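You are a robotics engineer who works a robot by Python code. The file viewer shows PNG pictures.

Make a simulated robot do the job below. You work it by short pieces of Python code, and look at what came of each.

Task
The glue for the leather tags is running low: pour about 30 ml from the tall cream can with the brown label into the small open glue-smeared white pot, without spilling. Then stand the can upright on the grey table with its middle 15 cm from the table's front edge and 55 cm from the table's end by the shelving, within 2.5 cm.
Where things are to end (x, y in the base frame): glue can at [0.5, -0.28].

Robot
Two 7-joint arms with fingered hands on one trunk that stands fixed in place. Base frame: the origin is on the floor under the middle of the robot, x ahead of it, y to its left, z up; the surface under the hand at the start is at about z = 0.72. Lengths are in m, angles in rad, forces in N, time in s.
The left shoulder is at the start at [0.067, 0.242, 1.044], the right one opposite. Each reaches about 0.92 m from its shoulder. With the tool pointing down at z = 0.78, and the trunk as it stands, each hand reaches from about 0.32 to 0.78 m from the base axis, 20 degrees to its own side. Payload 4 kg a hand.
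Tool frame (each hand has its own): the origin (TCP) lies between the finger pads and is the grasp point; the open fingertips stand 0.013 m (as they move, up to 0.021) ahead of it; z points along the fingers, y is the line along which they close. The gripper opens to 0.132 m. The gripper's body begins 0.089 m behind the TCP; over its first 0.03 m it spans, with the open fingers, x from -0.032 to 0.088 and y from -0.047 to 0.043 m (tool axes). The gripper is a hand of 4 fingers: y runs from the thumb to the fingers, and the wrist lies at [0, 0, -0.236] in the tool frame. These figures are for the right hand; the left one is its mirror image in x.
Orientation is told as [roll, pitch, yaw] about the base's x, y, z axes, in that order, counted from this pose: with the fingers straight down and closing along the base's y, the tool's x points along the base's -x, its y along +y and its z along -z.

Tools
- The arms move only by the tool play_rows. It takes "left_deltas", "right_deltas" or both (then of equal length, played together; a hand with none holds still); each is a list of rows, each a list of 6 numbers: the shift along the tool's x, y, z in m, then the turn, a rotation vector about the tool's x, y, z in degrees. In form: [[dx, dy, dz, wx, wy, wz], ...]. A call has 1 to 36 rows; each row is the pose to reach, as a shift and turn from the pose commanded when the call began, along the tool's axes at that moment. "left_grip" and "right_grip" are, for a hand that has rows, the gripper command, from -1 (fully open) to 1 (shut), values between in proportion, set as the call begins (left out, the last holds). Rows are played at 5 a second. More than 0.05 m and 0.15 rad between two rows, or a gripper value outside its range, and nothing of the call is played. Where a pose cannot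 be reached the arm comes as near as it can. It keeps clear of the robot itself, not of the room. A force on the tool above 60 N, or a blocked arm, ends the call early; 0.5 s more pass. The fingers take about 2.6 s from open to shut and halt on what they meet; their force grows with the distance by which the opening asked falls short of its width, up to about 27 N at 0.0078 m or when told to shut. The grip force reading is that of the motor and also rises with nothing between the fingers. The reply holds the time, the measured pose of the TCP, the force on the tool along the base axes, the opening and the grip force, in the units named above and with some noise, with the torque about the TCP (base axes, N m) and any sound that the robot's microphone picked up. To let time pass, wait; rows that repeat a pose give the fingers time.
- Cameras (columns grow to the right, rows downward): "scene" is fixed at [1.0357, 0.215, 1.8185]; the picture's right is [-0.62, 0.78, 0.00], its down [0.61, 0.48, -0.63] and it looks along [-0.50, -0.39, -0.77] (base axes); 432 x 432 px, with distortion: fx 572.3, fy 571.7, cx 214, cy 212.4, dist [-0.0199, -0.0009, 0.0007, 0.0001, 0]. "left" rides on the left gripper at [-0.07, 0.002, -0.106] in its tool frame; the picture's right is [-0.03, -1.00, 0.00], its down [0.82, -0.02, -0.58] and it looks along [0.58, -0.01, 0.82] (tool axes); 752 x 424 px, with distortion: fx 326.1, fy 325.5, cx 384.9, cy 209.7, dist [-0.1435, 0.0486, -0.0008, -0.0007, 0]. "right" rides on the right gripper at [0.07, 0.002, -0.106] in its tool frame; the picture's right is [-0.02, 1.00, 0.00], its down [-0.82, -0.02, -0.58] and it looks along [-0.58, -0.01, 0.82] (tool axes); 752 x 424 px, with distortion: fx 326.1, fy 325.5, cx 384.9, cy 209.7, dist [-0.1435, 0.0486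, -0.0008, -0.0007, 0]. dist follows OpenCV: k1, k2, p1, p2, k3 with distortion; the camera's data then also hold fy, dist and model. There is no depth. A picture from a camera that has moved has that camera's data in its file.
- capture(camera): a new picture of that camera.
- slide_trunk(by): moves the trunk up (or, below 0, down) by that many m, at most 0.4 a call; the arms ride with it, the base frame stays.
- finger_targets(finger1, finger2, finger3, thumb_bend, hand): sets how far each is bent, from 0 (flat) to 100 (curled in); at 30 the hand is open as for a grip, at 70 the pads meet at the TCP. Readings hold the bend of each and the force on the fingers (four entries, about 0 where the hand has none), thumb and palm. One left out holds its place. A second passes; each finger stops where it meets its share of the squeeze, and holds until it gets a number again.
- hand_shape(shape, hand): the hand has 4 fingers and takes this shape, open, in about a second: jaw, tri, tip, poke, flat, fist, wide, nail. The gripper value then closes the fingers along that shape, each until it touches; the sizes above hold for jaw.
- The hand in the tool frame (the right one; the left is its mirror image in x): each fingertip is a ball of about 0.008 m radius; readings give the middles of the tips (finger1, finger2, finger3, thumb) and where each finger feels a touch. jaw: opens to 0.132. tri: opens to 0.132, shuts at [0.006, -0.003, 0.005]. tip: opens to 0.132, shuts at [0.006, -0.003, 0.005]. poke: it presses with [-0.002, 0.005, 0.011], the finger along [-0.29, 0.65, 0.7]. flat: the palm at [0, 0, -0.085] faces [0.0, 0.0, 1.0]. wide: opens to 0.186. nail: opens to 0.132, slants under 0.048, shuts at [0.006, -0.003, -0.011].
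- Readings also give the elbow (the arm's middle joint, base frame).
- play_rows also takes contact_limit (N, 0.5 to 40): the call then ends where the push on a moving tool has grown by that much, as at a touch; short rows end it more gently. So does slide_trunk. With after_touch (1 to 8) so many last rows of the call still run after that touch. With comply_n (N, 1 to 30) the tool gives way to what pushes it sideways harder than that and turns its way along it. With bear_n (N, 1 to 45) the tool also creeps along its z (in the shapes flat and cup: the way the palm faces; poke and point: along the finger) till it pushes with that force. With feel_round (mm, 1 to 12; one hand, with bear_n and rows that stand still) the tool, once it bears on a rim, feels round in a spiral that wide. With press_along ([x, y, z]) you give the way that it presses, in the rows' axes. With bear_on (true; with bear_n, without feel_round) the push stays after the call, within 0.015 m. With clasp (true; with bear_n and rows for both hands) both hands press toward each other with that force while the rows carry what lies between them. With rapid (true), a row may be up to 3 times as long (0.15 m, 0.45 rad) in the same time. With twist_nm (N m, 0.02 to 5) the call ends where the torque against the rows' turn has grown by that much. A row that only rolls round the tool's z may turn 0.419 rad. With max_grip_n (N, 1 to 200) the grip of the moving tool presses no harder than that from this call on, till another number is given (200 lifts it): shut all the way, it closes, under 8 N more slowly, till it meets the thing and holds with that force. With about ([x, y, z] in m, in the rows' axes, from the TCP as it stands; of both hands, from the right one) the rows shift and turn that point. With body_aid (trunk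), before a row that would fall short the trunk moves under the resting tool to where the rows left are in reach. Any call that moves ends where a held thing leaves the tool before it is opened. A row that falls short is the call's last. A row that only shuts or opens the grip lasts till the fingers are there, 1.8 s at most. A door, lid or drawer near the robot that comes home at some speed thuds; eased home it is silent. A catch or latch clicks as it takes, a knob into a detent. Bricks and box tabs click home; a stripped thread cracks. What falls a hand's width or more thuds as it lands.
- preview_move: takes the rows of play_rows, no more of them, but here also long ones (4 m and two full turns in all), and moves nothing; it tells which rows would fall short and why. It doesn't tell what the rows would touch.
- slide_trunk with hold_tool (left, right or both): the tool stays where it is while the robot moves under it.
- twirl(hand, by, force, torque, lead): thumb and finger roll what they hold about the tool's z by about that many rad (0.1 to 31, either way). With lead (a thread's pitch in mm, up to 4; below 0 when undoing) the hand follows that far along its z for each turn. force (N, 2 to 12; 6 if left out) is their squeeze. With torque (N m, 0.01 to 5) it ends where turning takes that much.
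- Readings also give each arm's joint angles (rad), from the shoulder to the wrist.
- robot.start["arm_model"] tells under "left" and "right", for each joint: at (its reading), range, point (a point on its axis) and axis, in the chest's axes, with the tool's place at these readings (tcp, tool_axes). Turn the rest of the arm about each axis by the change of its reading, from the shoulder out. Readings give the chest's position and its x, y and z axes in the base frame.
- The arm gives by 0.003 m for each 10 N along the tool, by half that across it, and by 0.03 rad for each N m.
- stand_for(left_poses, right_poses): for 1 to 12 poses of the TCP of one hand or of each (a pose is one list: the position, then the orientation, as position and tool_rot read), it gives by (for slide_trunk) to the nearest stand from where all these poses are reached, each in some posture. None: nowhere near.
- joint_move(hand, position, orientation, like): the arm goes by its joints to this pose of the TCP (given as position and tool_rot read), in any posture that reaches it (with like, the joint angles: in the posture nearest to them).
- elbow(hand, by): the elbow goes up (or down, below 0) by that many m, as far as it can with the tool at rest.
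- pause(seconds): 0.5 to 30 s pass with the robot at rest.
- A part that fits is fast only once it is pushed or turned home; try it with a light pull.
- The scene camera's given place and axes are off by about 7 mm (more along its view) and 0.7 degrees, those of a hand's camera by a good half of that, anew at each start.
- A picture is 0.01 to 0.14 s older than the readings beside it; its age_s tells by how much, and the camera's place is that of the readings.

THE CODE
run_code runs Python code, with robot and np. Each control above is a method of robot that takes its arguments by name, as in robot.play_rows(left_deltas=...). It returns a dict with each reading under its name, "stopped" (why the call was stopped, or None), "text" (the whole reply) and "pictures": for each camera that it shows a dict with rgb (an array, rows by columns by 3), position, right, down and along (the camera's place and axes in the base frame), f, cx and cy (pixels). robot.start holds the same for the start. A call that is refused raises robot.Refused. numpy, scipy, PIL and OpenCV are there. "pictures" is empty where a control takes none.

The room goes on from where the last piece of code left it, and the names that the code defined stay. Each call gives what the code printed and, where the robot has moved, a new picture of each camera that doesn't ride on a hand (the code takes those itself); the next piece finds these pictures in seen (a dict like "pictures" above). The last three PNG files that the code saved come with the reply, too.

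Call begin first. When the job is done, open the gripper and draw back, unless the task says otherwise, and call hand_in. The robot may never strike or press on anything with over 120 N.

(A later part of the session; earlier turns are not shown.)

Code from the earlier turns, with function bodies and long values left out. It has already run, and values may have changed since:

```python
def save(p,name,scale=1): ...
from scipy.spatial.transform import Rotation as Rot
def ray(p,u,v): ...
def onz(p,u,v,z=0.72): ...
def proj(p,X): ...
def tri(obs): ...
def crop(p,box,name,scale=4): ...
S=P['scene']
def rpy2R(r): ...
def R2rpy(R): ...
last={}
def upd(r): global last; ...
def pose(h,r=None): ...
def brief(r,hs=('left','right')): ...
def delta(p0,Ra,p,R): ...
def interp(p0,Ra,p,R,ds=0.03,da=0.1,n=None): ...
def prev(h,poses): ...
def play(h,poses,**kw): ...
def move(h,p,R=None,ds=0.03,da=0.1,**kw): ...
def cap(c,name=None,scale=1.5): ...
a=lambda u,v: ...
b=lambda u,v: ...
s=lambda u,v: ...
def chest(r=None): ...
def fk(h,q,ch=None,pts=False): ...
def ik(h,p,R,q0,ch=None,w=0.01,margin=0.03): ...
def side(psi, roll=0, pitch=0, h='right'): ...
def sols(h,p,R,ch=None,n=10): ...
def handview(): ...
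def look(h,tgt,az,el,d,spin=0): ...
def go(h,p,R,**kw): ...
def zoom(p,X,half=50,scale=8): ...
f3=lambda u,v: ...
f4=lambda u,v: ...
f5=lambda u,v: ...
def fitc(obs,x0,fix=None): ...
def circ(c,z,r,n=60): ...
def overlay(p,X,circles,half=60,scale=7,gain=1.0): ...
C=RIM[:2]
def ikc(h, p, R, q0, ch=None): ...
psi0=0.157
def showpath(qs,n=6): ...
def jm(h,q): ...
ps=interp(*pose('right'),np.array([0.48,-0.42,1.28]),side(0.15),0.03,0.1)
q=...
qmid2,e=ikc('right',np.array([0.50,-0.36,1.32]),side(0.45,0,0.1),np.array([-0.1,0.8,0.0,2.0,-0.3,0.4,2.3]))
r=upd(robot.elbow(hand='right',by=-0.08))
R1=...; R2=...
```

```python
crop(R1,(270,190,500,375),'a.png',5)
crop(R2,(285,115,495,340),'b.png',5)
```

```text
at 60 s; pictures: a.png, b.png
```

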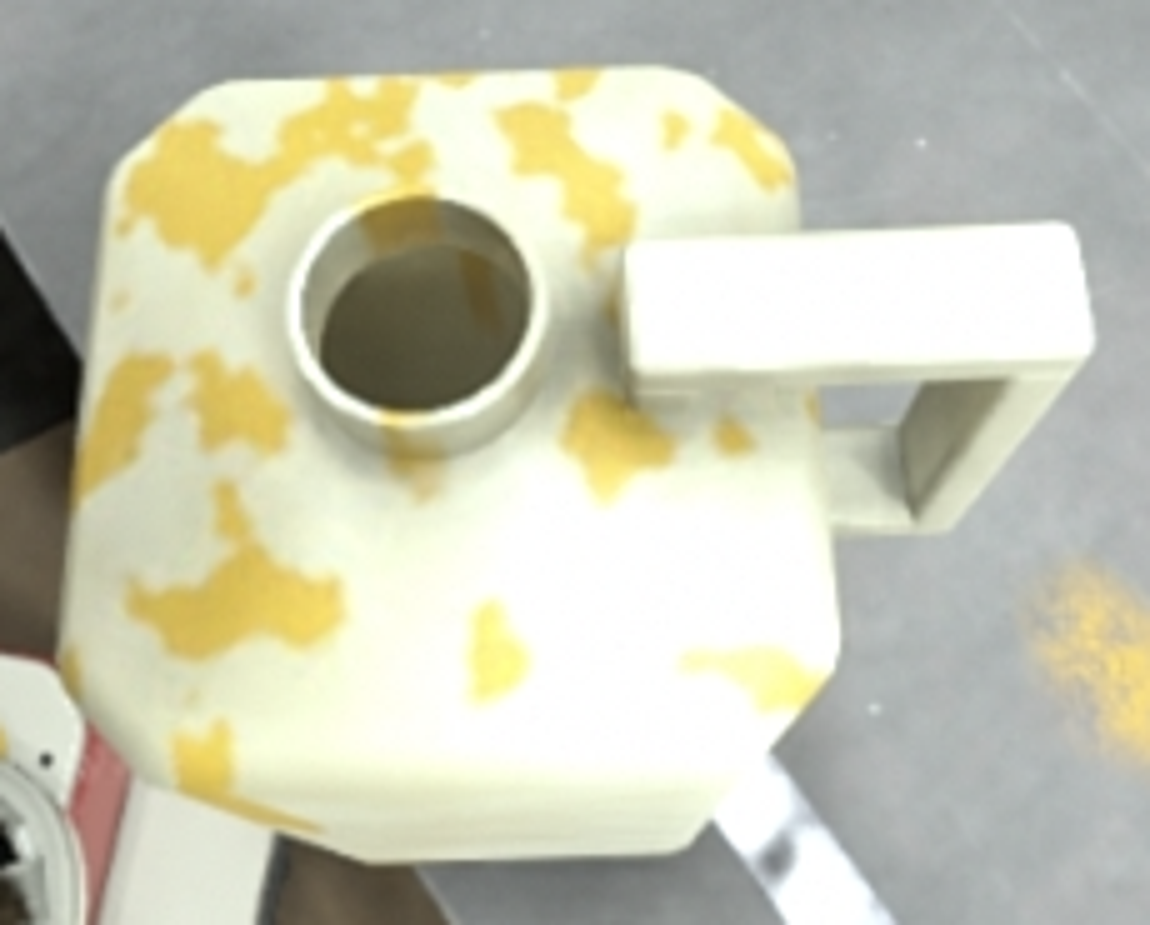

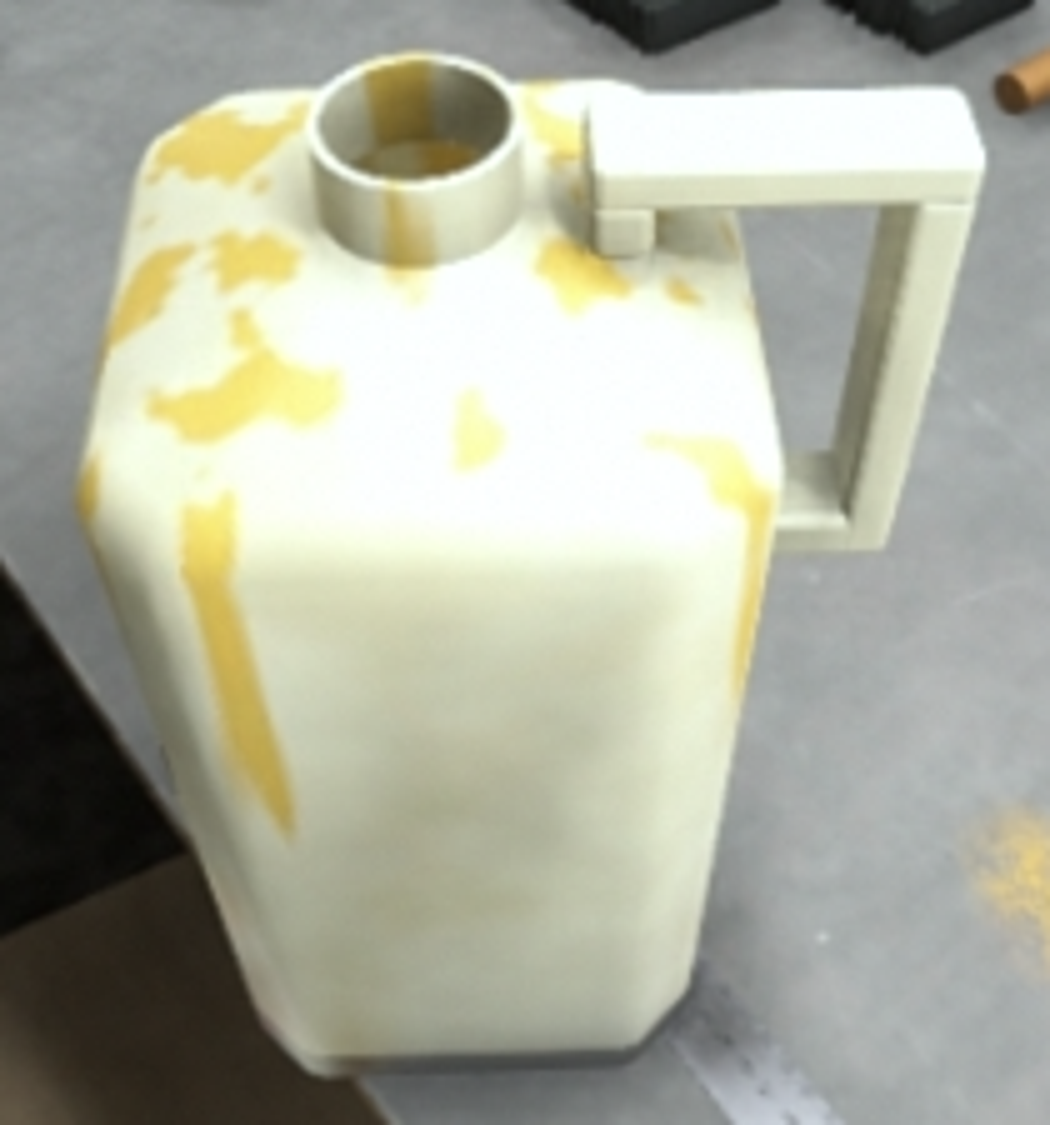

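```python
g1=lambda u,v:(R1,270+(u+.5)/5-.5,190+(v+.5)/5-.5)
g2=lambda u,v:(R2,285+(u+.5)/5-.5,115+(v+.5)/5-.5)
print('mouth',tri([g1(417,305),g2(414,120)]),tri([g1(417,305),g2(414,120),a(367,973),b(366,997)]))
H=[tri([g1(628,240),g2(592,95)]),tri([g1(1074,222),g2(962,88)]),tri([g1(1094,352),g2(985,168)]),tri([g1(634,372),g2(597,177)]),tri([g1(945,532),g2(885,548)])]
for h_ in H: print(h_)
print('spot',tri([g1(733,437),g2(683,291)]),tri([g1(128,600),g2(148,403)]),tri([g1(325,832),g2(293,840)]))
MO,e=fitc([g1(301,310),g1(532,300),g1(417,197),g1(417,412),g2(320,124),g2(510,118),g2(414,60),g2(414,178)],[0.23,-0.42,1.015,0.017]);print('inner',MO,e)
print(fitc([g1(288,310),g1(546,300),g1(417,186),g1(417,424),g2(309,124),g2(520,118),g2(414,52),g2(414,190)],[0.23,-0.42,1.015,0.017]))
for z in (0.96,0.97):
  print(z,[onz(*o,z)[:2] for o in (g1(230,81),g1(670,67),g1(793,165),g1(838,650),g1(57,655),g1(108,185))])
print([onz(*o,0.72)[:2] for o in (g2(325,1078),g2(630,1064),g2(690,992))])
print('pot by right cam',onz(R1,480/1.5,100/1.5,0.765),onz(R2,496/1.5,133/1.5,0.765))
```

```text
mouth (array([ 0.2389, -0.4107,  1.0181]), [0.0, 0.0]) (array([ 0.2354, -0.4118,  1.0229]), [0.0015, 0.0017, 0.0009, 0.0002])
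(array([ 0.2549, -0.4399,  1.0143]), [0.0002, 0.0002])
(array([ 0.2666, -0.5069,  1.014 ]), [0.0001, 0.0001])
(array([ 0.2467, -0.5106,  1.0117]), [0.0002, 0.0002])
(array([ 0.2352, -0.4432,  1.0116]), [0.0, 0.0])
(array([ 0.2459, -0.5086,  0.9039]), [0.0007, 0.0007])
spot (array([ 0.235 , -0.4595,  0.9867]), [0.0001, 0.0001]) (array([ 0.1956, -0.3692,  0.9861]), [0.0001, 0.0001]) (array([ 0.1714, -0.3871,  0.875 ]), [0.0, 0.0])
inner [ 0.2393 -0.4107  1.0186  0.0168] 0.00033267505489101637
(array([ 0.2394, -0.4107,  1.0182,  0.0189]), np.float64(0.0008155157857265907))
0.96 [array([ 0.3024, -0.354 ]), array([ 0.3168, -0.4405]), array([ 0.2983, -0.4663]), array([ 0.2085, -0.4816]), array([ 0.1885, -0.3506]), array([ 0.2766, -0.3357])]
0.97 [array([ 0.2972, -0.3575]), array([ 0.3111, -0.4408]), array([ 0.2933, -0.4658]), array([ 0.2066, -0.4805]), array([ 0.1873, -0.3542]), array([ 0.2723, -0.3398])]
[array([ 0.1721, -0.3766]), array([ 0.1892, -0.465 ]), array([ 0.214 , -0.4806])]
pot by right cam [ 0.7643 -0.2024  0.765 ] [ 0.7657 -0.1968  0.765 ]
at 60 s; pictures: none, as the robot has not moved
```

```python
psi0=0.171
CAN=np.array([0.2365,-0.411]); zd=np.array([np.cos(psi0),np.sin(psi0)])
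pre=CAN-0.125*zd
if go('right',[*pre,1.12],side(psi0)):
    r=upd(robot.slide_trunk(by=-0.26));brief(r)
    print(r['chest position'])
    R3=cap('right','a.png')
```

```text
t 61.3 stopped None
right [0.1139, -0.432, 1.1213] [-1.27, 1.571, 2.044] F [-0.1, 0.5, -0.9] T [0.0, -0.02, 0.0] gap 0.1857 gf 0.0 q [-0.826, -0.19, 1.018, 1.798, 2.293, -1.325, -0.342] elb [-0.2257, -0.2038, 1.2507]
t 65.0 stopped None
left [0.5971, 0.2503, 1.1639] [0.137, -1.401, -0.31] F [0.0, 0.2, 0.3] T [-0.01, -0.04, -0.02] gap 0.1858 gf 0.1 q [0.559, 0.801, -0.396, 2.279, -2.873, 1.056, -0.874] elb [0.1796, 0.492, 1.0282]
right [0.1139, -0.4312, 0.8625] [-1.26, 1.569, 2.051] F [-0.2, -0.3, 0.4] T [-0.01, -0.03, 0.0] gap 0.1857 gf 0.0 q [-0.73, -0.236, 1.108, 1.789, 2.234, -1.412, -0.298] elb [-0.202, -0.1884, 0.9767]
[0.0108, 0.0092, 1.2414]
at 65 s; pictures: scene, a.png
```

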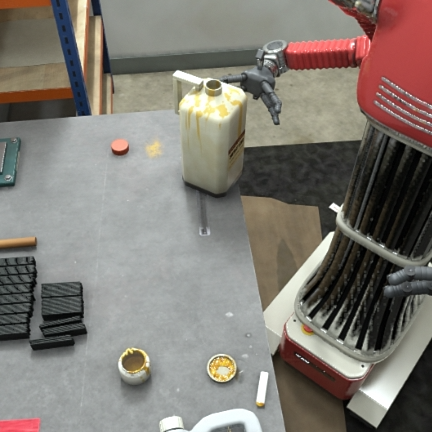

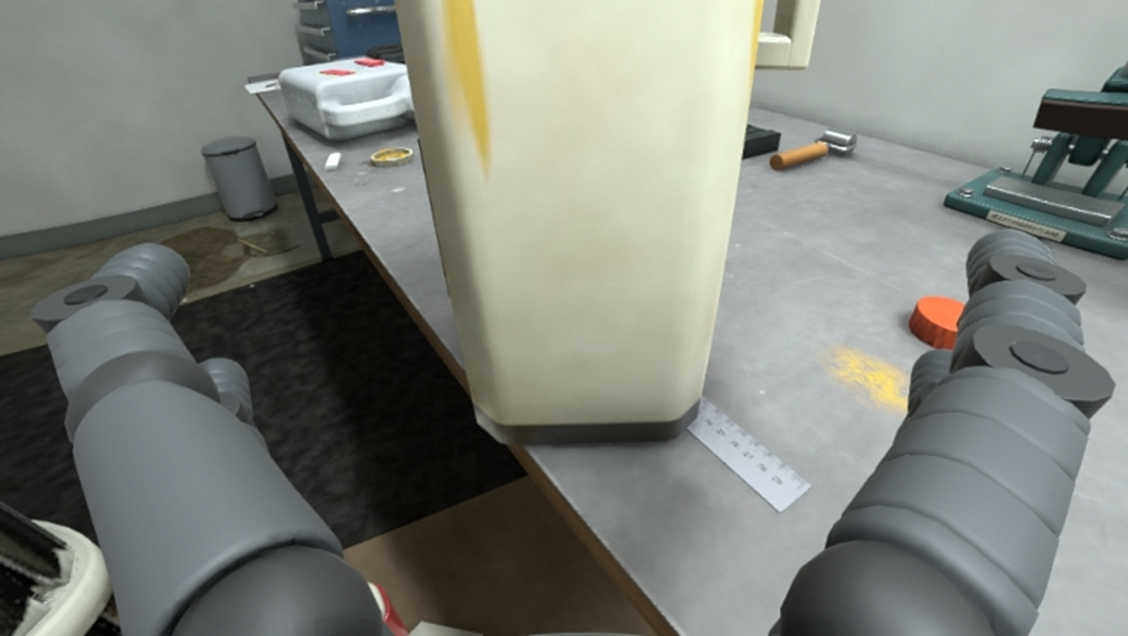

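```python
k=lambda u,v:(R3,u/1.5,v/1.5)
p,R=pose('right')
for o in (k(505,443),k(673,438),k(699,415),k(476,421)):
    X=onz(*o,0.72);print(X,R.T@(X-p))
print(tri([g1(325,832),g2(293,840),k(487,182)]))
print(tri([g1(945,532),g2(885,548),k(808,69)]))
def weigh(sec=10,n=1):
    out=[]
    for i in range(n):
        r=upd(robot.pause(seconds=sec));out.append(r['right_mean force'])
    return np.array(out)
print(weigh(10,3))
G=np.array([*(CAN-0.034*zd),0.86])
print(prev('right',interp(*pose('right'),G,side(psi0),0.01)))
```

```text
[ 0.1761 -0.3785  0.72  ] [-0.1425 -0.0412  0.0703]
[ 0.1931 -0.4701  0.72  ] [-0.1424  0.0519  0.0716]
[ 0.2124 -0.4848  0.72  ] [-0.1423  0.0697  0.0882]
[ 0.1893 -0.357   0.72  ] [-0.1426 -0.0602  0.0869]
(array([ 0.1727, -0.3876,  0.8708]), [0.0017, 0.0015, 0.0027])
(array([ 0.2467, -0.5104,  0.9014]), [0.0021, 0.0013, 0.003])
[[ 0.03  0.03 -0.03]
 [ 0.04 -0.02  0.  ]
 [ 0.13  0.11 -0.04]]
every row is in reach
right fingertips at the last pose, as now bent (base frame): [[0.207, -0.519, 0.879], [0.208, -0.519, 0.843], [0.172, -0.318, 0.843], [0.171, -0.319, 0.879]]
at 95 s; pictures: scene
```

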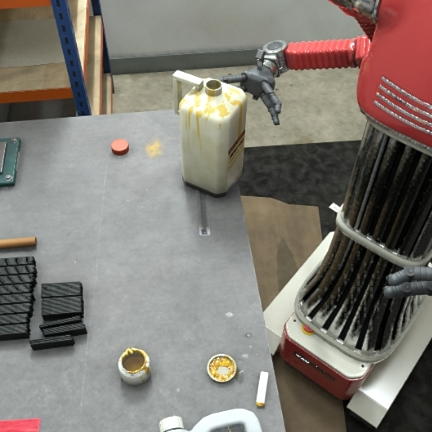

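```python
CAN=np.array([0.239,-0.412])
G=np.array([*(CAN-0.033*zd),0.86])
r=move('right',G,side(psi0),ds=0.01,contact_limit=4);brief(r,['right'])
def fing(r): print(r['right_finger_gap'],r['right_gripper_force'],r['right_bend'],r['right_finger forces'],r['right_fingertips'],{k_:v for k_,v in r.items() if 'touch' in k_})
r=upd(robot.play_rows(right_deltas=[[0]*6]*5,right_grip=-0.52));fing(r);brief(r,['right'])
R4=cap('right','a.png')
```

```text
t 99.2 stopped None
right [0.2068, -0.4173, 0.862] [-0.869, 1.571, 2.45] F [0.3, -0.4, 0.4] T [-0.04, 0.0, 0.0] gap 0.1857 gf 0.1 q [-0.658, -0.208, 0.956, 1.904, 2.128, -1.194, -0.239] elb [-0.1807, -0.1947, 0.9561]
0.1411 0.0 [26.0, 26.0, 26.0, 24.0] [0.0, 0.0, 0.0, 0.0, 0.0, 0.0] [[0.0181, 0.0781, 0.0028], [-0.0175, 0.0782, 0.0029], [-0.0183, -0.079, 0.0033], [0.0176, -0.0788, 0.0027]] {}
t 102.2 stopped None
right [0.2068, -0.4177, 0.8618] [-0.634, 1.573, 2.688] F [0.6, 0.4, -0.2] T [0.02, -0.03, -0.04] gap 0.1411 gf 0.0 q [-0.658, -0.206, 0.956, 1.902, 2.128, -1.196, -0.239] elb [-0.1823, -0.1944, 0.9547]
at 102 s; pictures: scene, a.png
```

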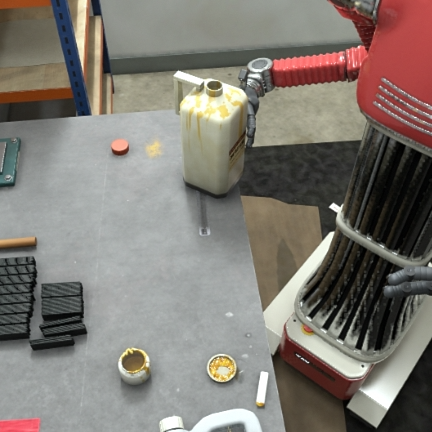

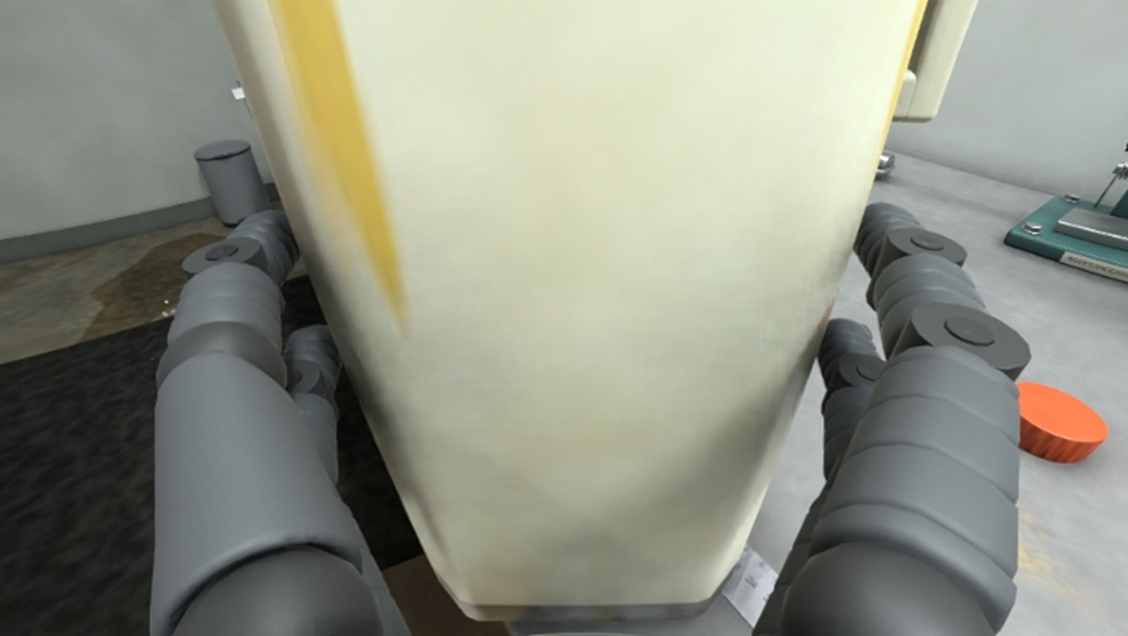

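```python
r=upd(robot.play_rows(right_deltas=[[0]*6]*10,right_grip=1,max_grip_n=4));print(r['text'])
R4=cap('right','a.png')
```

```text
time: 105.4
left_position: [0.598, 0.2481, 1.1624]
left_tool_rot: [0.134, -1.399, -0.311]
left_ft_force: [0.2, -1.4, -0.5]
left_mean force: [-0.08, 0.14, -0.13]
left_ft_torque: [0.0, -0.02, 0.01]
left_finger_gap: 0.1858
left_gripper_force: 0.0
left_shape: wide
left_bend: [2.0, 2.0, 1.0, 0.0]
left_finger forces: [0.0, 0.0, 0.0, 0.1, 0.0, 0.0]
left_fingertips: [[-0.018, 0.1021, -0.0119], [0.0183, 0.1013, -0.0119], [0.0186, -0.1033, -0.0131], [-0.0179, -0.1012, -0.0142]]
left_joint angles: [0.564, 0.801, -0.396, 2.281, -2.869, 1.059, -0.876]
left_elbow: [0.1829, 0.4865, 1.0277]
right_position: [0.2067, -0.4178, 0.8618]
right_tool_rot: [-2.72, 1.568, 0.602]
right_ft_force: [-0.5, -1.1, 0.3]
right_mean force: [-0.11, -0.49, 0.03]
right_ft_torque: [0.01, -0.03, -0.03]
right_finger_gap: 0.1224
right_gripper_force: 3.7
right_shape: wide
right_bend: [33.0, 34.0, 33.0, 33.0]
right_finger forces: [3.1, 4.2, 4.0, 0.1, 2.5, 0.1]
right_fingertips: [[0.0187, 0.0685, 0.0062], [-0.0175, 0.0678, 0.0055], [-0.018, -0.0692, 0.0054], [0.018, -0.0706, 0.0062]]
right_touch: [[0.0179, 0.0623, 0.0077], [-0.0183, 0.0633, 0.0079], [-0.0185, -0.0627, 0.0072], [0.0192, -0.064, 0.0077]]
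right_joint angles: [-0.658, -0.206, 0.956, 1.902, 2.129, -1.197, -0.241]
right_elbow: [-0.1823, -0.1944, 0.9547]
right joints allow a turn about the tool's z of: [3.84, 0.0]
trunk travel left (down, up): [-0.463, 0.293]
chest position: [0.0122, 0.008, 1.2387]
chest axes: [[0.9991, -0.0003, -0.0422], [0.0, 1.0, -0.0073], [0.0422, 0.0073, 0.9991]]
at 105 s; pictures: scene, a.png
```

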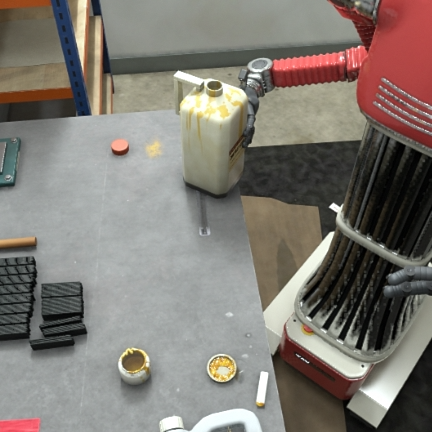

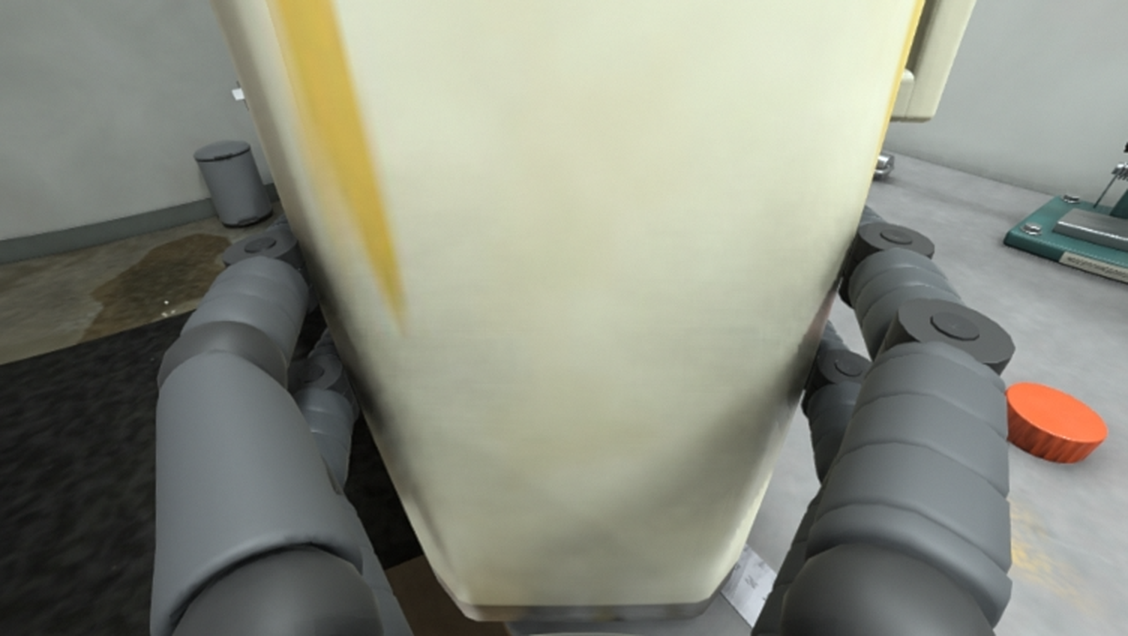

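```python
r=upd(robot.play_rows(right_deltas=[[0]*6]*4,right_grip=-0.6));fing(r)
r=upd(robot.play_rows(right_deltas=[[0,0,0.0025*i,0,0,0] for i in range(1,5)],contact_limit=3));brief(r,['right']);fing(r)
r=upd(robot.play_rows(right_deltas=[[0]*6]*10,right_grip=1,max_grip_n=4));brief(r,['right']);fing(r);print(r['right_mean force'])
R5=cap('right','a.png')
```

```text
0.1474 0.1 [23.0, 23.0, 22.0, 20.0] [0.0, 0.0, 0.0, 0.0, 0.0, 0.1] [[0.0185, 0.0825, 0.0009], [-0.0176, 0.0823, 0.0014], [-0.0181, -0.0815, 0.0013], [0.0183, -0.0823, 0.0005]] {}
t 109.0 stopped None
right [0.2162, -0.4141, 0.8606] [-0.174, 1.568, -3.137] F [0.3, -0.3, 0.0] T [0.01, -0.01, 0.04] gap 0.1474 gf 0.0 q [-0.644, -0.202, 0.942, 1.909, 2.11, -1.178, -0.23] elb [-0.1775, -0.1938, 0.9524]
0.1474 0.0 [23.0, 23.0, 22.0, 20.0] [0.1, 0.0, 0.1, 0.1, 0.1, 0.1] [[0.0185, 0.0825, 0.0009], [-0.0176, 0.0823, 0.0014], [-0.0181, -0.0815, 0.0013], [0.0183, -0.0823, 0.0005]] {}
t 112.2 stopped None
right [0.2162, -0.4142, 0.8608] [-1.362, 1.569, 1.961] F [0.6, -0.5, -0.8] T [0.0, -0.02, -0.01] gap 0.1251 gf 3.8 q [-0.644, -0.202, 0.942, 1.909, 2.112, -1.178, -0.23] elb [-0.1775, -0.1938, 0.9524]
0.1251 3.8 [33.0, 32.0, 33.0, 32.0] [4.0, 3.6, 4.1, 0.0, 3.0, 0.0] [[0.0179, 0.0699, 0.0065], [-0.0175, 0.0701, 0.0054], [-0.0179, -0.0701, 0.005], [0.018, -0.0707, 0.0057]] {'right_touch': [[0.0173, 0.0633, 0.0009], [-0.0183, 0.0635, 0.0011], [-0.0181, -0.0642, 0.0003], [0.0192, -0.0643, -0.0003]]}
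[0.19, -0.16, -0.07]
at 112 s; pictures: scene, a.png
```

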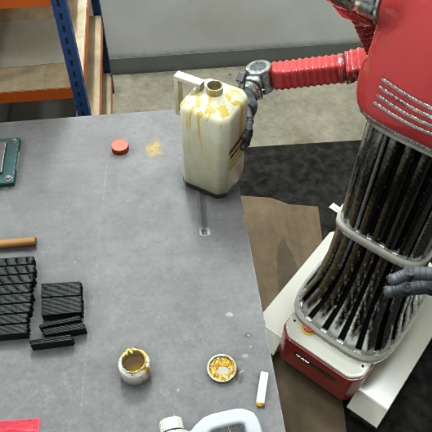

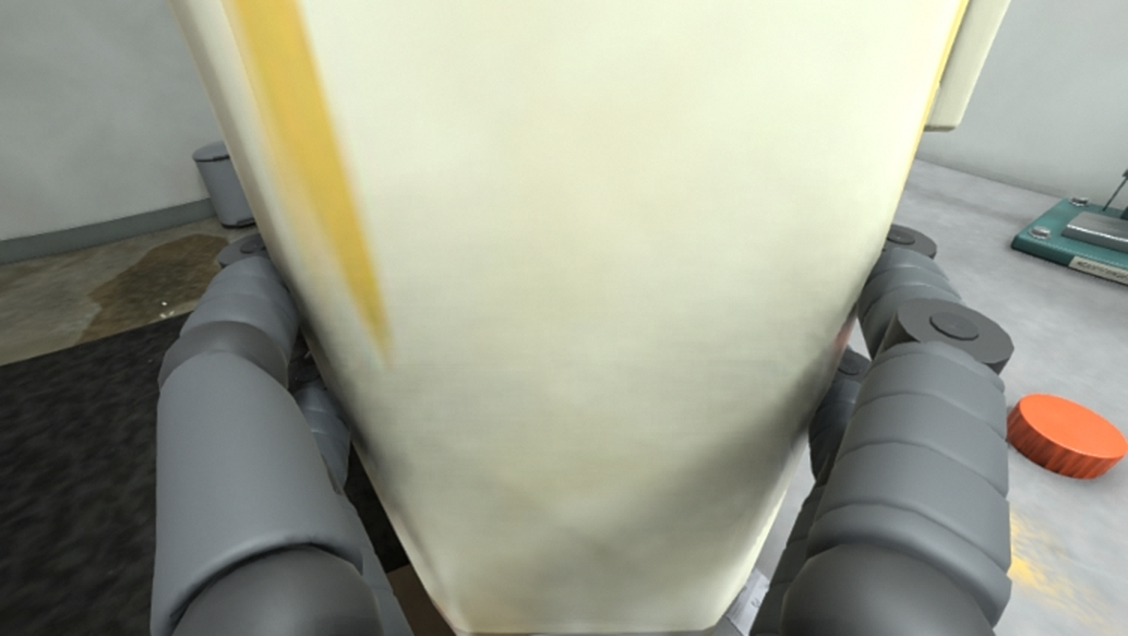

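```python
r=upd(robot.play_rows(right_deltas=[[0]*6]*8,right_grip=1,max_grip_n=200));brief(r,['right']);fing(r);print(r['right_mean force'])
R6=cap('right'); S1=cap('scene')
pG,RG=pose('right')
for dz in (0.003,0.004,0.005):
    r=upd(robot.play_rows(right_deltas=[[dz*i/3,0,0,0,0,0] for i in (1,2,3,3,3,3)]));brief(r,['right']);fing(r);print(r['right_mean force'])
    if r['stopped']:break
R7=cap('right','a.png')
```

```text
t 113.9 stopped None
right [0.2162, -0.414, 0.8608] [-2.857, 1.569, 0.467] F [-1.4, 0.4, -1.1] T [0.01, -0.07, 0.05] gap 0.123 gf 27.2 q [-0.644, -0.202, 0.942, 1.908, 2.114, -1.18, -0.232] elb [-0.1783, -0.196, 0.952]
0.123 27.2 [34.0, 34.0, 34.0, 33.0] [25.5, 24.4, 25.3, 0.0, 25.0, 0.0] [[0.018, 0.068, 0.0059], [-0.0183, 0.0678, 0.0055], [-0.018, -0.0681, 0.0065], [0.0184, -0.0691, 0.0052]] {'right_touch': [[0.0182, 0.0635, 0.0031], [-0.0178, 0.0638, 0.0018], [-0.0173, -0.0641, 0.0032], [0.018, -0.063, 0.0012]]}
[0.08, 0.13, 0.09]
t 115.2 stopped None
right [0.2159, -0.4163, 0.863] [-0.406, 1.566, 2.915] F [0.2, -0.4, -4.7] T [-0.03, 0.09, 0.0] gap 0.123 gf 27.2 q [-0.649, -0.202, 0.944, 1.92, 2.108, -1.173, -0.222] elb [-0.1773, -0.1964, 0.9513]
0.123 27.2 [34.0, 34.0, 34.0, 33.0] [26.3, 24.0, 24.9, 0.0, 25.3, 0.1] [[0.018, 0.068, 0.0059], [-0.0183, 0.0678, 0.0055], [-0.0176, -0.068, 0.0047], [0.0184, -0.0691, 0.0052]] {'right_touch': [[0.018, 0.063, 0.0035], [-0.0176, 0.0639, 0.0022], [-0.0181, -0.0637, 0.0018], [0.0178, -0.0641, 0.0011]]}
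[-0.06, -0.1, -4.57]
t 116.5 stopped None
right [0.2165, -0.4168, 0.8666] [-0.209, 1.565, 3.113] F [-0.4, -0.1, -6.0] T [-0.01, 0.15, -0.02] gap 0.123 gf 26.7 q [-0.654, -0.202, 0.946, 1.934, 2.108, -1.169, -0.211] elb [-0.1781, -0.1937, 0.9507]
0.123 26.7 [34.0, 34.0, 34.0, 33.0] [26.4, 23.9, 24.7, 0.0, 25.5, 0.1] [[0.018, 0.068, 0.0059], [-0.0183, 0.0678, 0.0055], [-0.0176, -0.068, 0.0047], [0.0184, -0.0691, 0.0052]] {'right_touch': [[0.0185, 0.0627, 0.0024], [-0.0176, 0.064, 0.0028], [-0.0178, -0.0638, 0.0009], [0.0186, -0.0641, 0.0011]]}
[0.04, 0.04, -5.85]
t 117.8 stopped None
right [0.2151, -0.4153, 0.8728] [1.995, 1.568, -0.969] F [-0.8, 0.5, -6.1] T [0.01, 0.16, -0.01] gap 0.123 gf 27.7 q [-0.656, -0.204, 0.949, 1.946, 2.114, -1.168, -0.206] elb [-0.1833, -0.1961, 0.9552]
0.123 27.7 [34.0, 34.0, 34.0, 33.0] [26.3, 23.7, 24.8, 0.0, 25.5, 0.1] [[0.018, 0.068, 0.0059], [-0.0183, 0.0678, 0.0055], [-0.0176, -0.068, 0.0047], [0.0184, -0.0691, 0.0052]] {'right_touch': [[0.0178, 0.0629, 0.0031], [-0.0179, 0.0639, 0.0022], [-0.018, -0.0639, 0.0025], [0.0179, -0.0642, 0.0003]]}
[-0.15, -0.1, -5.75]
at 118 s; pictures: scene, a.png
```

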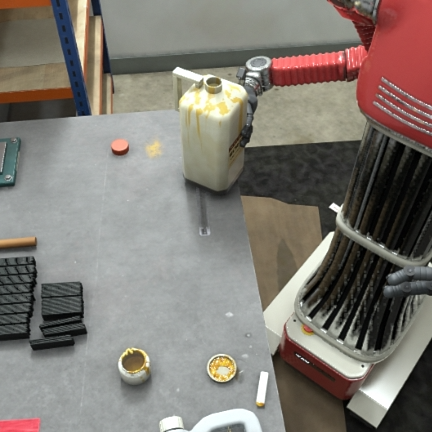

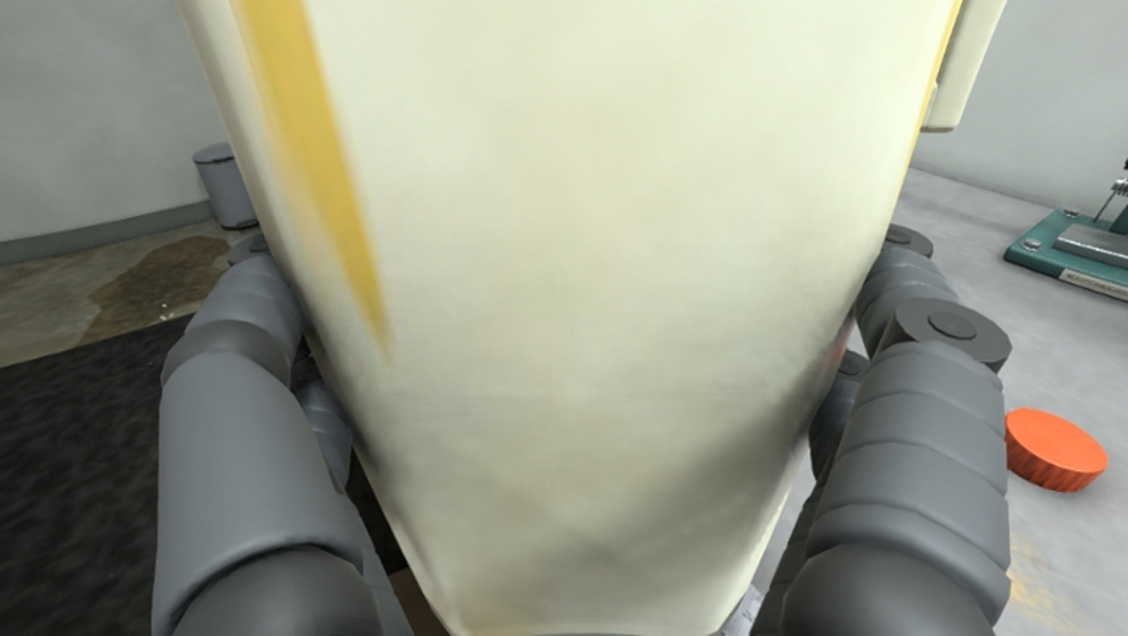

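```python
import time
def smooth(p0,Ra,p,R,n):
    rv=Rot.from_matrix(Ra.T@R).as_rotvec();out=[]
    for k_ in range(1,n+1):
        t=k_/n; t=t*t*(3-2*t)
        out.append((p0+(np.array(p)-p0)*t,Ra@Rot.from_rotvec(rv*t).as_matrix()))
    return out
def sgo(h,p,R,n,**kw):
    ps=smooth(*pose(h),np.array(p,float),R,n)
    t=prev(h,ps)
    if 'every row is in reach' not in t: print(t); return None
    r=play(h,ps,**kw); brief(r,[h])
    if 'out of reach' in r['text']: print([l for l in r['text'].split('\n') if 'out of reach' in l])
    return r
p,R=pose('right')
if sgo('right',p+[0.005,0,0.035],side(psi0),8):
  if sgo('right',[0.45,-0.40,0.905],side(0.0),24):
    fing(last); W0=weigh(30,3);print(W0,W0.mean(0))
for n_,(u,v) in dict(s1=(216,830),s2=(208,785),s3=(186,862),s4=(205,715)).items(): print(n_,onz(S,u/2.5,v/2.5,0.725))
```

```text
t 119.7 stopped None
right [0.2204, -0.417, 0.9071] [-2.613, 1.567, 0.698] F [-0.3, 0.7, -5.0] T [-0.02, 0.16, -0.03] gap 0.123 gf 26.4 q [-0.688, -0.208, 0.96, 2.063, 2.105, -1.115, -0.11] elb [-0.1913, -0.1954, 0.9604]
t 125.5 stopped None
right [0.4512, -0.3981, 0.9057] [0.963, 1.567, -2.174] F [-0.4, -0.4, -6.4] T [0.03, 0.13, -0.03] gap 0.1228 gf 26.9 q [-0.272, -0.12, 0.609, 2.016, 1.484, -0.621, 0.209] elb [-0.0545, -0.2202, 0.8907]
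0.1228 26.9 [34.0, 34.0, 34.0, 33.0] [26.2, 24.5, 24.9, 0.0, 25.7, 0.0] [[0.018, 0.068, 0.0059], [-0.0183, 0.0678, 0.0055], [-0.0176, -0.068, 0.0047], [0.0184, -0.0691, 0.0052]] {'right_touch': [[0.0182, 0.0629, 0.0034], [-0.0178, 0.0643, 0.0015], [-0.0183, -0.0637, 0.0018], [0.0185, -0.0644, 0.0014]]}
[[-0.02  0.03 -5.81]
 [-0.04  0.01 -5.85]
 [ 0.03  0.   -5.79]] [-0.01    0.0133 -5.8167]
s1 [ 0.7569 -0.3495  0.725 ]
s2 [ 0.7312 -0.3863  0.725 ]
s3 [ 0.7929 -0.3476  0.725 ]
s4 [ 0.6837 -0.4404  0.725 ]
at 215 s; pictures: scene
```

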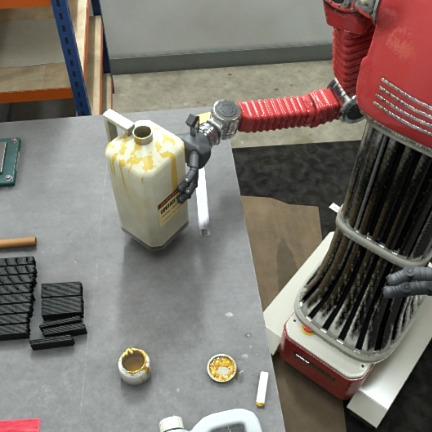

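```python
LIP=np.array([0.159,-0.018,0.025])
BODY=np.array([[-0.142,-0.064,0.025],[0.112,-0.064,0.025],[-0.03,-0.084,0],[0.03,-0.084,0]])
def lipz(th,cl=0.018,zmin=0.787):
    R=side(0,th)
    return max(zmin,0.72+cl-((BODY-LIP)@R.T)[:,2].min())
def pourpose(deg,psi,back=0.004,dz=0,off=(0,0)):
    th=np.radians(deg);R=side(psi,th);d=np.array([-np.sin(psi),np.cos(psi)])
    lip=np.array([*(C-back*d+np.array(off)),lipz(th)+dz])
    return lip-R@LIP,R
r=upd(robot.elbow(hand='right',by=0.08));brief(r,['right'])
for psi in (-0.55,-0.7):
    ps=[pourpose(a_,psi) for a_ in (35,50,60,70,80,90,100,110,120)]
    print(psi,[p_.round(3) for p_,_ in ps]); print(prev('right',ps))
    print(robot.stand_for(right_poses=[list(map(float,list(p)+list(R2rpy(R)))) for p,R in ps])['text'])
```

```text
t 217.3 stopped None
right [0.451, -0.3982, 0.9054] [0.704, 1.567, -2.433] F [-0.4, -0.6, -6.4] T [0.0, 0.14, -0.02] gap 0.122 gf 27.4 q [-0.489, 0.346, 0.258, 2.016, 2.267, -0.08, -0.271] elb [-0.1093, -0.369, 0.9363]
-0.55 [array([ 0.674, -0.281,  0.891]), array([ 0.659, -0.305,  0.878]), array([ 0.652, -0.316,  0.864]), array([ 0.648, -0.324,  0.847]), array([ 0.646, -0.327,  0.826]), array([ 0.646, -0.327,  0.822]), array([ 0.649, -0.322,  0.832]), array([ 0.654, -0.313,  0.858]), array([ 0.662, -0.301,  0.882])]
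every row is in reach
right fingertips at the last pose, as now bent (base frame): [[0.693, -0.263, 0.932], [0.676, -0.289, 0.95], [0.641, -0.347, 0.832], [0.657, -0.32, 0.813]]
by: -0.1
-0.7 [array([ 0.663, -0.269,  0.891]), array([ 0.645, -0.29 ,  0.878]), array([ 0.636, -0.3  ,  0.864]), array([ 0.631, -0.307,  0.847]), array([ 0.628, -0.31 ,  0.826]), array([ 0.628, -0.309,  0.822]), array([ 0.632, -0.305,  0.832]), array([ 0.639, -0.297,  0.858]), array([ 0.648, -0.286,  0.882])]
every row is in reach
right fingertips at the last pose, as now bent (base frame): [[0.684, -0.253, 0.932], [0.664, -0.277, 0.95], [0.62, -0.328, 0.832], [0.641, -0.304, 0.813]]
by: -0.1
at 217 s; pictures: scene
```

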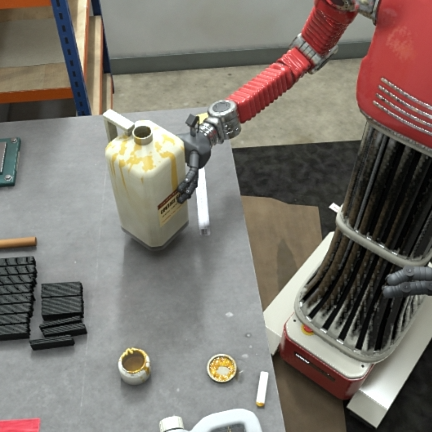

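```python
PSI=-0.65
if sgo('right',[0.61,-0.315,0.925],side(PSI),24):
    p,R=pourpose(40,PSI,dz=0.015)
    sgo('right',p,R,24); fing(last)
q=np.array(last['left_joint angles'])
P3=np.array([*C,0.78])
for az in (80,100,120):
  for el in (35,50):
    for spin in (0,-45,-90):
        p,R=look('left',P3,np.radians(az),np.radians(el),0.30,np.radians(spin))
        qq,e=ik('left',p,R,np.array([1.5,0.3,-1.5,1.3,-2.3,0.3,-0.7]))
        tips=[p+R@np.array([0,y,0]) for y in (-.11,.11)]
        print(az,el,spin,round(e,3),p.round(2),'wr',(p-0.236*R[:,2]).round(2),np.round(tips,2).tolist(),qq.round(2))
```

```text
t 222.5 stopped None
right [0.6098, -0.3159, 0.9244] [0.071, 1.563, 2.565] F [0.4, 0.3, -6.2] T [0.1, 0.11, 0.02] gap 0.1221 gf 26.6 q [0.136, -0.126, -0.052, 1.66, 1.688, 0.716, -0.298] elb [0.0957, -0.1963, 0.8901]
t 227.7 stopped None
right [0.6594, -0.2814, 0.9044] [1.577, 0.876, -2.221] F [0.1, 0.3, -6.1] T [0.28, -0.05, 0.0] gap 0.1225 gf 27.1 q [0.293, -0.131, -0.119, 1.384, 1.552, 0.799, -0.798] elb [0.149, -0.1937, 0.9049]
0.1225 27.1 [34.0, 34.0, 34.0, 33.0] [27.2, 22.6, 27.6, 0.0, 26.1, 0.0] [[0.017, 0.0672, 0.006], [-0.0183, 0.0678, 0.0055], [-0.0173, -0.068, 0.0055], [0.0179, -0.0693, 0.0058]] {'right_touch': [[0.0182, 0.0625, 0.0026], [-0.0176, 0.0628, 0.0023], [-0.0179, -0.0642, 0.0023], [0.0184, -0.0643, 0.0014]]}
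80 35 0 0.598 [ 0.78 -0.06  0.88] wr [0.82 0.17 0.88] [[0.67, -0.04, 0.88], [0.88, -0.08, 0.89]] [ 1.23 -0.03 -2.09  0.18 -2.67 -1.1  -0.49]
80 35 -45 0.289 [ 0.78 -0.06  0.88] wr [0.72 0.16 0.91] [[0.69, -0.09, 0.94], [0.86, -0.03, 0.82]] [ 1.22 -0.06 -2.11  0.18 -2.58 -0.87  0.12]
80 35 -90 0.066 [ 0.78 -0.06  0.88] wr [0.67 0.12 0.99] [[0.77, -0.12, 0.97], [0.79, 0.0, 0.79]] [ 1.19 -0.12 -0.84  0.19 -1.25  0.69 -1.86]
80 50 0 0.484 [ 0.77 -0.09  0.92] wr [0.81 0.13 0.98] [[0.66, -0.07, 0.91], [0.88, -0.11, 0.92]] [ 1.34 -0.1  -2.31  0.18 -2.67 -1.06 -0.39]
80 50 -45 0.178 [ 0.77 -0.09  0.92] wr [0.71 0.12 1.  ] [[0.69, -0.14, 0.96], [0.86, -0.05, 0.87]] [ 1.21 -0.13 -0.78  0.18 -1.18  0.86 -2.71]
80 50 -90 0.003 [ 0.78 -0.09  0.91] wr [0.66 0.05 1.06] [[0.76, -0.18, 0.98], [0.79, -0.01, 0.84]] [ 1.26 -0.17 -0.98  0.29 -1.64  0.68 -1.48]
100 35 0 0.221 [ 0.73 -0.06  0.88] wr [0.69 0.17 0.88] [[0.62, -0.08, 0.88], [0.84, -0.04, 0.89]] [ 1.15 -0.03 -1.88  0.18 -2.72 -1.06 -0.58]
100 35 -45 0.001 [ 0.73 -0.06  0.88] wr [0.6  0.13 0.91] [[0.66, -0.12, 0.94], [0.8, -0.0, 0.82]] [ 1.18  0.15 -1.81  0.68 -2.43 -0.52 -0.29]
100 35 -90 0.0 [ 0.73 -0.06  0.88] wr [0.57 0.07 0.99] [[0.74, -0.12, 0.97], [0.72, 0.0, 0.79]] [ 1.    0.19 -1.19  1.07 -2.44  0.4  -0.15]
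100 50 0 0.13 [ 0.73 -0.09  0.92] wr [0.69 0.13 0.98] [[0.62, -0.11, 0.91], [0.84, -0.08, 0.92]] [ 1.28 -0.09 -2.06  0.18 -2.82 -0.97 -0.35]
100 50 -45 0.001 [ 0.74 -0.09  0.92] wr [0.61 0.09 1.  ] [[0.67, -0.16, 0.96], [0.8, -0.02, 0.87]] [ 1.43  0.12 -2.06  0.88 -2.32 -0.22 -0.23]
100 50 -90 0.0 [ 0.74 -0.09  0.91] wr [0.58 0.01 1.06] [[0.75, -0.17, 0.98], [0.72, -0.01, 0.84]] [ 1.22  0.09 -1.4   1.02 -2.42  0.66 -0.04]
120 35 0 0.0 [ 0.68 -0.08  0.88] wr [0.56 0.12 0.88] [[0.59, -0.13, 0.88], [0.78, -0.02, 0.89]] [ 1.05  0.2  -1.62  0.8  -2.55 -0.6  -1.02]
120 35 -45 0.0 [ 0.68 -0.08  0.88] wr [0.49 0.06 0.91] [[0.64, -0.16, 0.94], [0.73, 0.0, 0.82]] [ 0.55  0.06 -0.71  1.22 -2.83  0.15 -0.91]
120 35 -90 0.041 [ 0.68 -0.08  0.88] wr [ 0.49 -0.01  0.99] [[0.72, -0.13, 0.97], [0.65, -0.02, 0.79]] [ 1.7  -0.15 -2.54  1.31 -2.83  0.74  1.92]
120 50 0 0.0 [ 0.7  -0.11  0.92] wr [0.58 0.09 0.98] [[0.6, -0.16, 0.91], [0.79, -0.05, 0.92]] [ 1.3   0.21 -1.83  0.98 -2.54 -0.27 -0.79]
120 50 -45 0.023 [ 0.7  -0.11  0.92] wr [0.52 0.02 1.  ] [[0.66, -0.2, 0.96], [0.74, -0.01, 0.87]] [ 0.58 -0.16 -0.45  1.26 -2.83  0.62 -1.29]
120 50 -90 0.0 [ 0.7  -0.1   0.91] wr [ 0.52 -0.06  1.06] [[0.74, -0.18, 0.98], [0.66, -0.03, 0.84]] [ 1.17  0.01 -1.4   1.16 -2.83  1.04  0.51]
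at 228 s; pictures: scene
```

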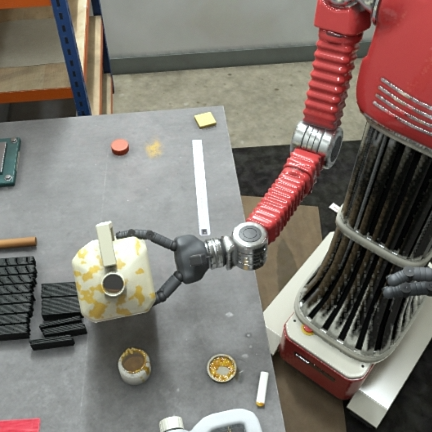

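```python
upd(robot.hand_shape(shape='jaw',hand='left'))
pL,RL=look('left',np.array([*C,0.775]),np.radians(112),np.radians(46),0.31,np.radians(-15));print(pL)
mid=pL+np.array([-0.04,0.09,0.08])
if go('left',mid,RL):
    upd(robot.pause(seconds=0.5)); L6=cap('left','a.png')
    if go('left',pL,RL,ds=0.015):
        upd(robot.pause(seconds=0.5)); L7=cap('left','b.png')
```

```text
[ 0.706  -0.0848  0.9099]
t 232.0 stopped None
left [0.6664, 0.0073, 0.9883] [-0.674, -1.315, -0.342] F [-0.4, -0.8, 0.3] T [0.0, -0.02, 0.02] gap 0.1322 gf 0.2 q [0.894, 0.515, -1.005, 1.426, -1.312, 0.4, -2.325] elb [0.2818, 0.3963, 1.0397]
t 235.4 stopped None
left [0.705, -0.0855, 0.9106] [-0.658, -1.313, -0.36] F [0.5, 0.0, 0.6] T [0.02, 0.0, 0.0] gap 0.1322 gf 0.1 q [0.853, 0.122, -0.86, 0.923, -1.203, 0.489, -2.773] elb [0.3021, 0.2604, 1.0099]
at 236 s; pictures: scene, a.png, b.png
```

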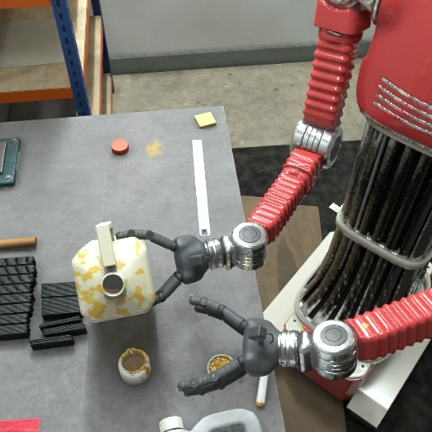

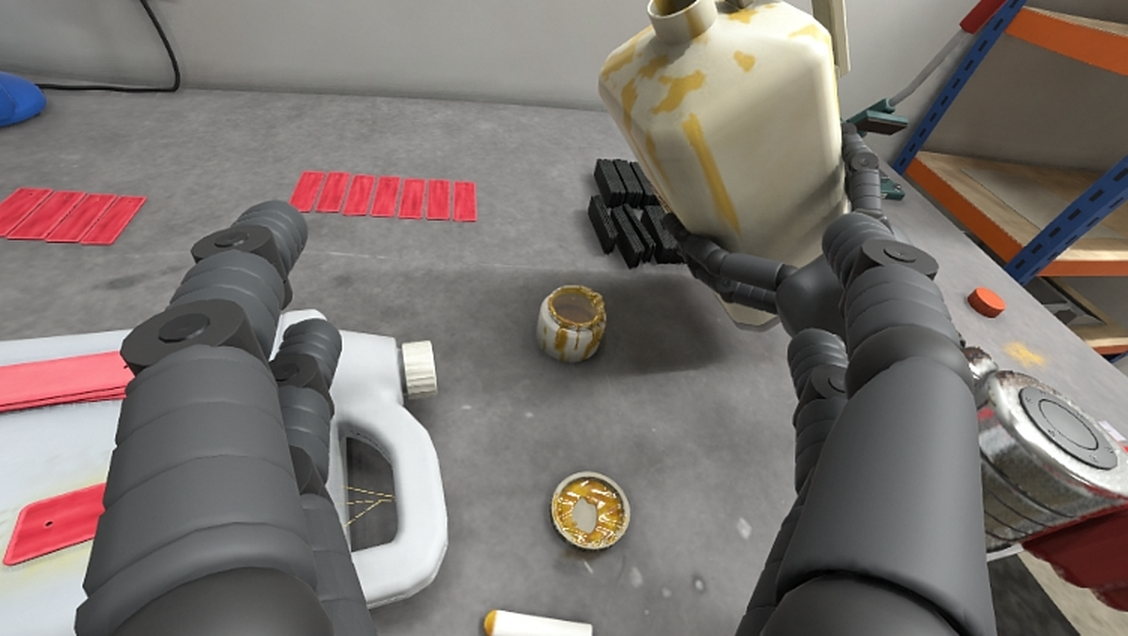

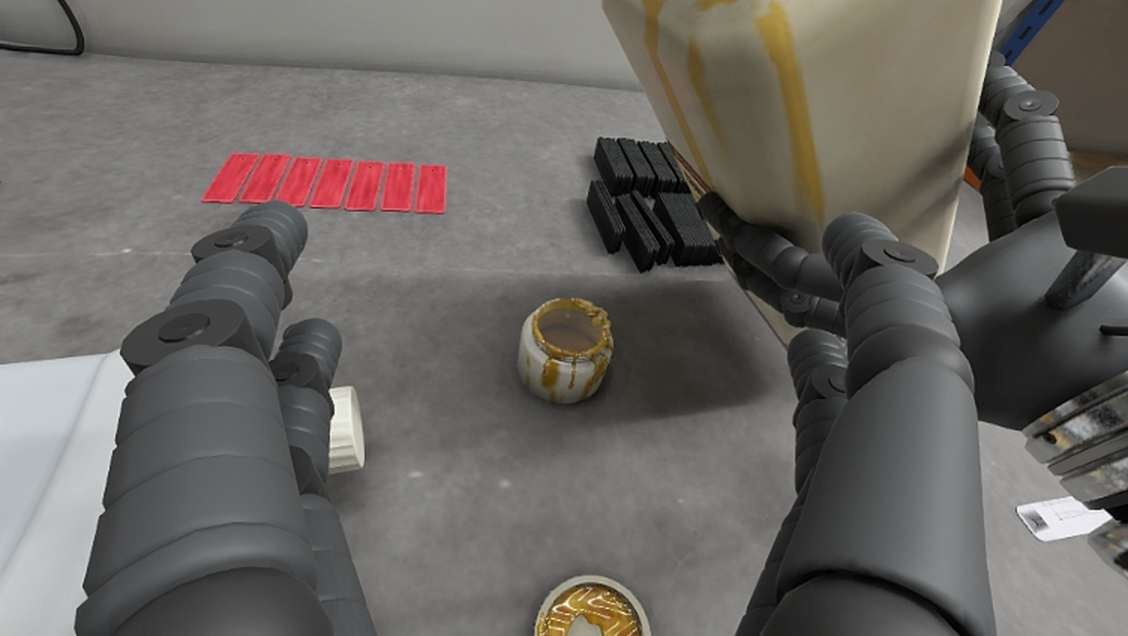

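```python
def tilt(a0,a1,n,dz0=0,dz1=0,hold=0,**kw):
    ps=[]
    for k_ in range(1,n+1):
        t=k_/n; t=t*t*(3-2*t) if n>3 else t
        ps.append(pourpose(a0+(a1-a0)*t,PSI,back=BACK,dz=dz0+(dz1-dz0)*t,off=OFF))
    ps+=[ps[-1]]*hold
    return play('right',ps,**kw)
BACK=0.004;OFF=(0,0)
def mouthpts(M=None,r=0.019):
    M=MOUTH if M is None else M
    p,R=pose('right');t=np.linspace(0,2*np.pi,40)
    return p+(M+np.stack([0*t,r*np.cos(t),r*np.sin(t)],1))@R.T
MOUTH=np.array([0.159,0,0.025])
def state():
    p,R=pose('right');lip=p+R@LIP
    d=np.array([-np.sin(PSI),np.cos(PSI),0])
    print('t',last['time'],'tilt %.2f'%np.degrees(np.arctan2(R[:,0]@d,R[2,0])),'lip',lip,'rel',lip[:2]-C,'F',last['right_ft_force'],'stop',last['stopped'])
r=tilt(40,60,25,0.015,0.005,hold=3);state();brief(r,['right'])
L8=cap('left','a.png');S2=cap('scene');T8=pose('right')
m=mouthpts()
overlay(L8,m.mean(0),[(m,'red')],50,8).save('b.png')
overlay(S2,m.mean(0),[(m,'red'),(circ(C,0.765,0.0228),'lime')],60,7).save('c.png')
```

```text
t 242.1 tilt 59.63 lip [ 0.7491 -0.2034  0.9349] rel [-0.0034 -0.0028] F [0.1, 0.0, -6.3] stop None
t 242.1 stopped None
right [0.6405, -0.3045, 0.8699] [1.576, 0.53, -2.222] F [0.1, 0.0, -6.3] T [0.32, -0.08, 0.02] gap 0.122 gf 27.1 q [0.234, -0.082, -0.11, 1.365, 1.504, 0.778, -1.026] elb [0.1277, -0.2106, 0.8957]
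at 242 s; pictures: scene, a.png, b.png, c.png
```

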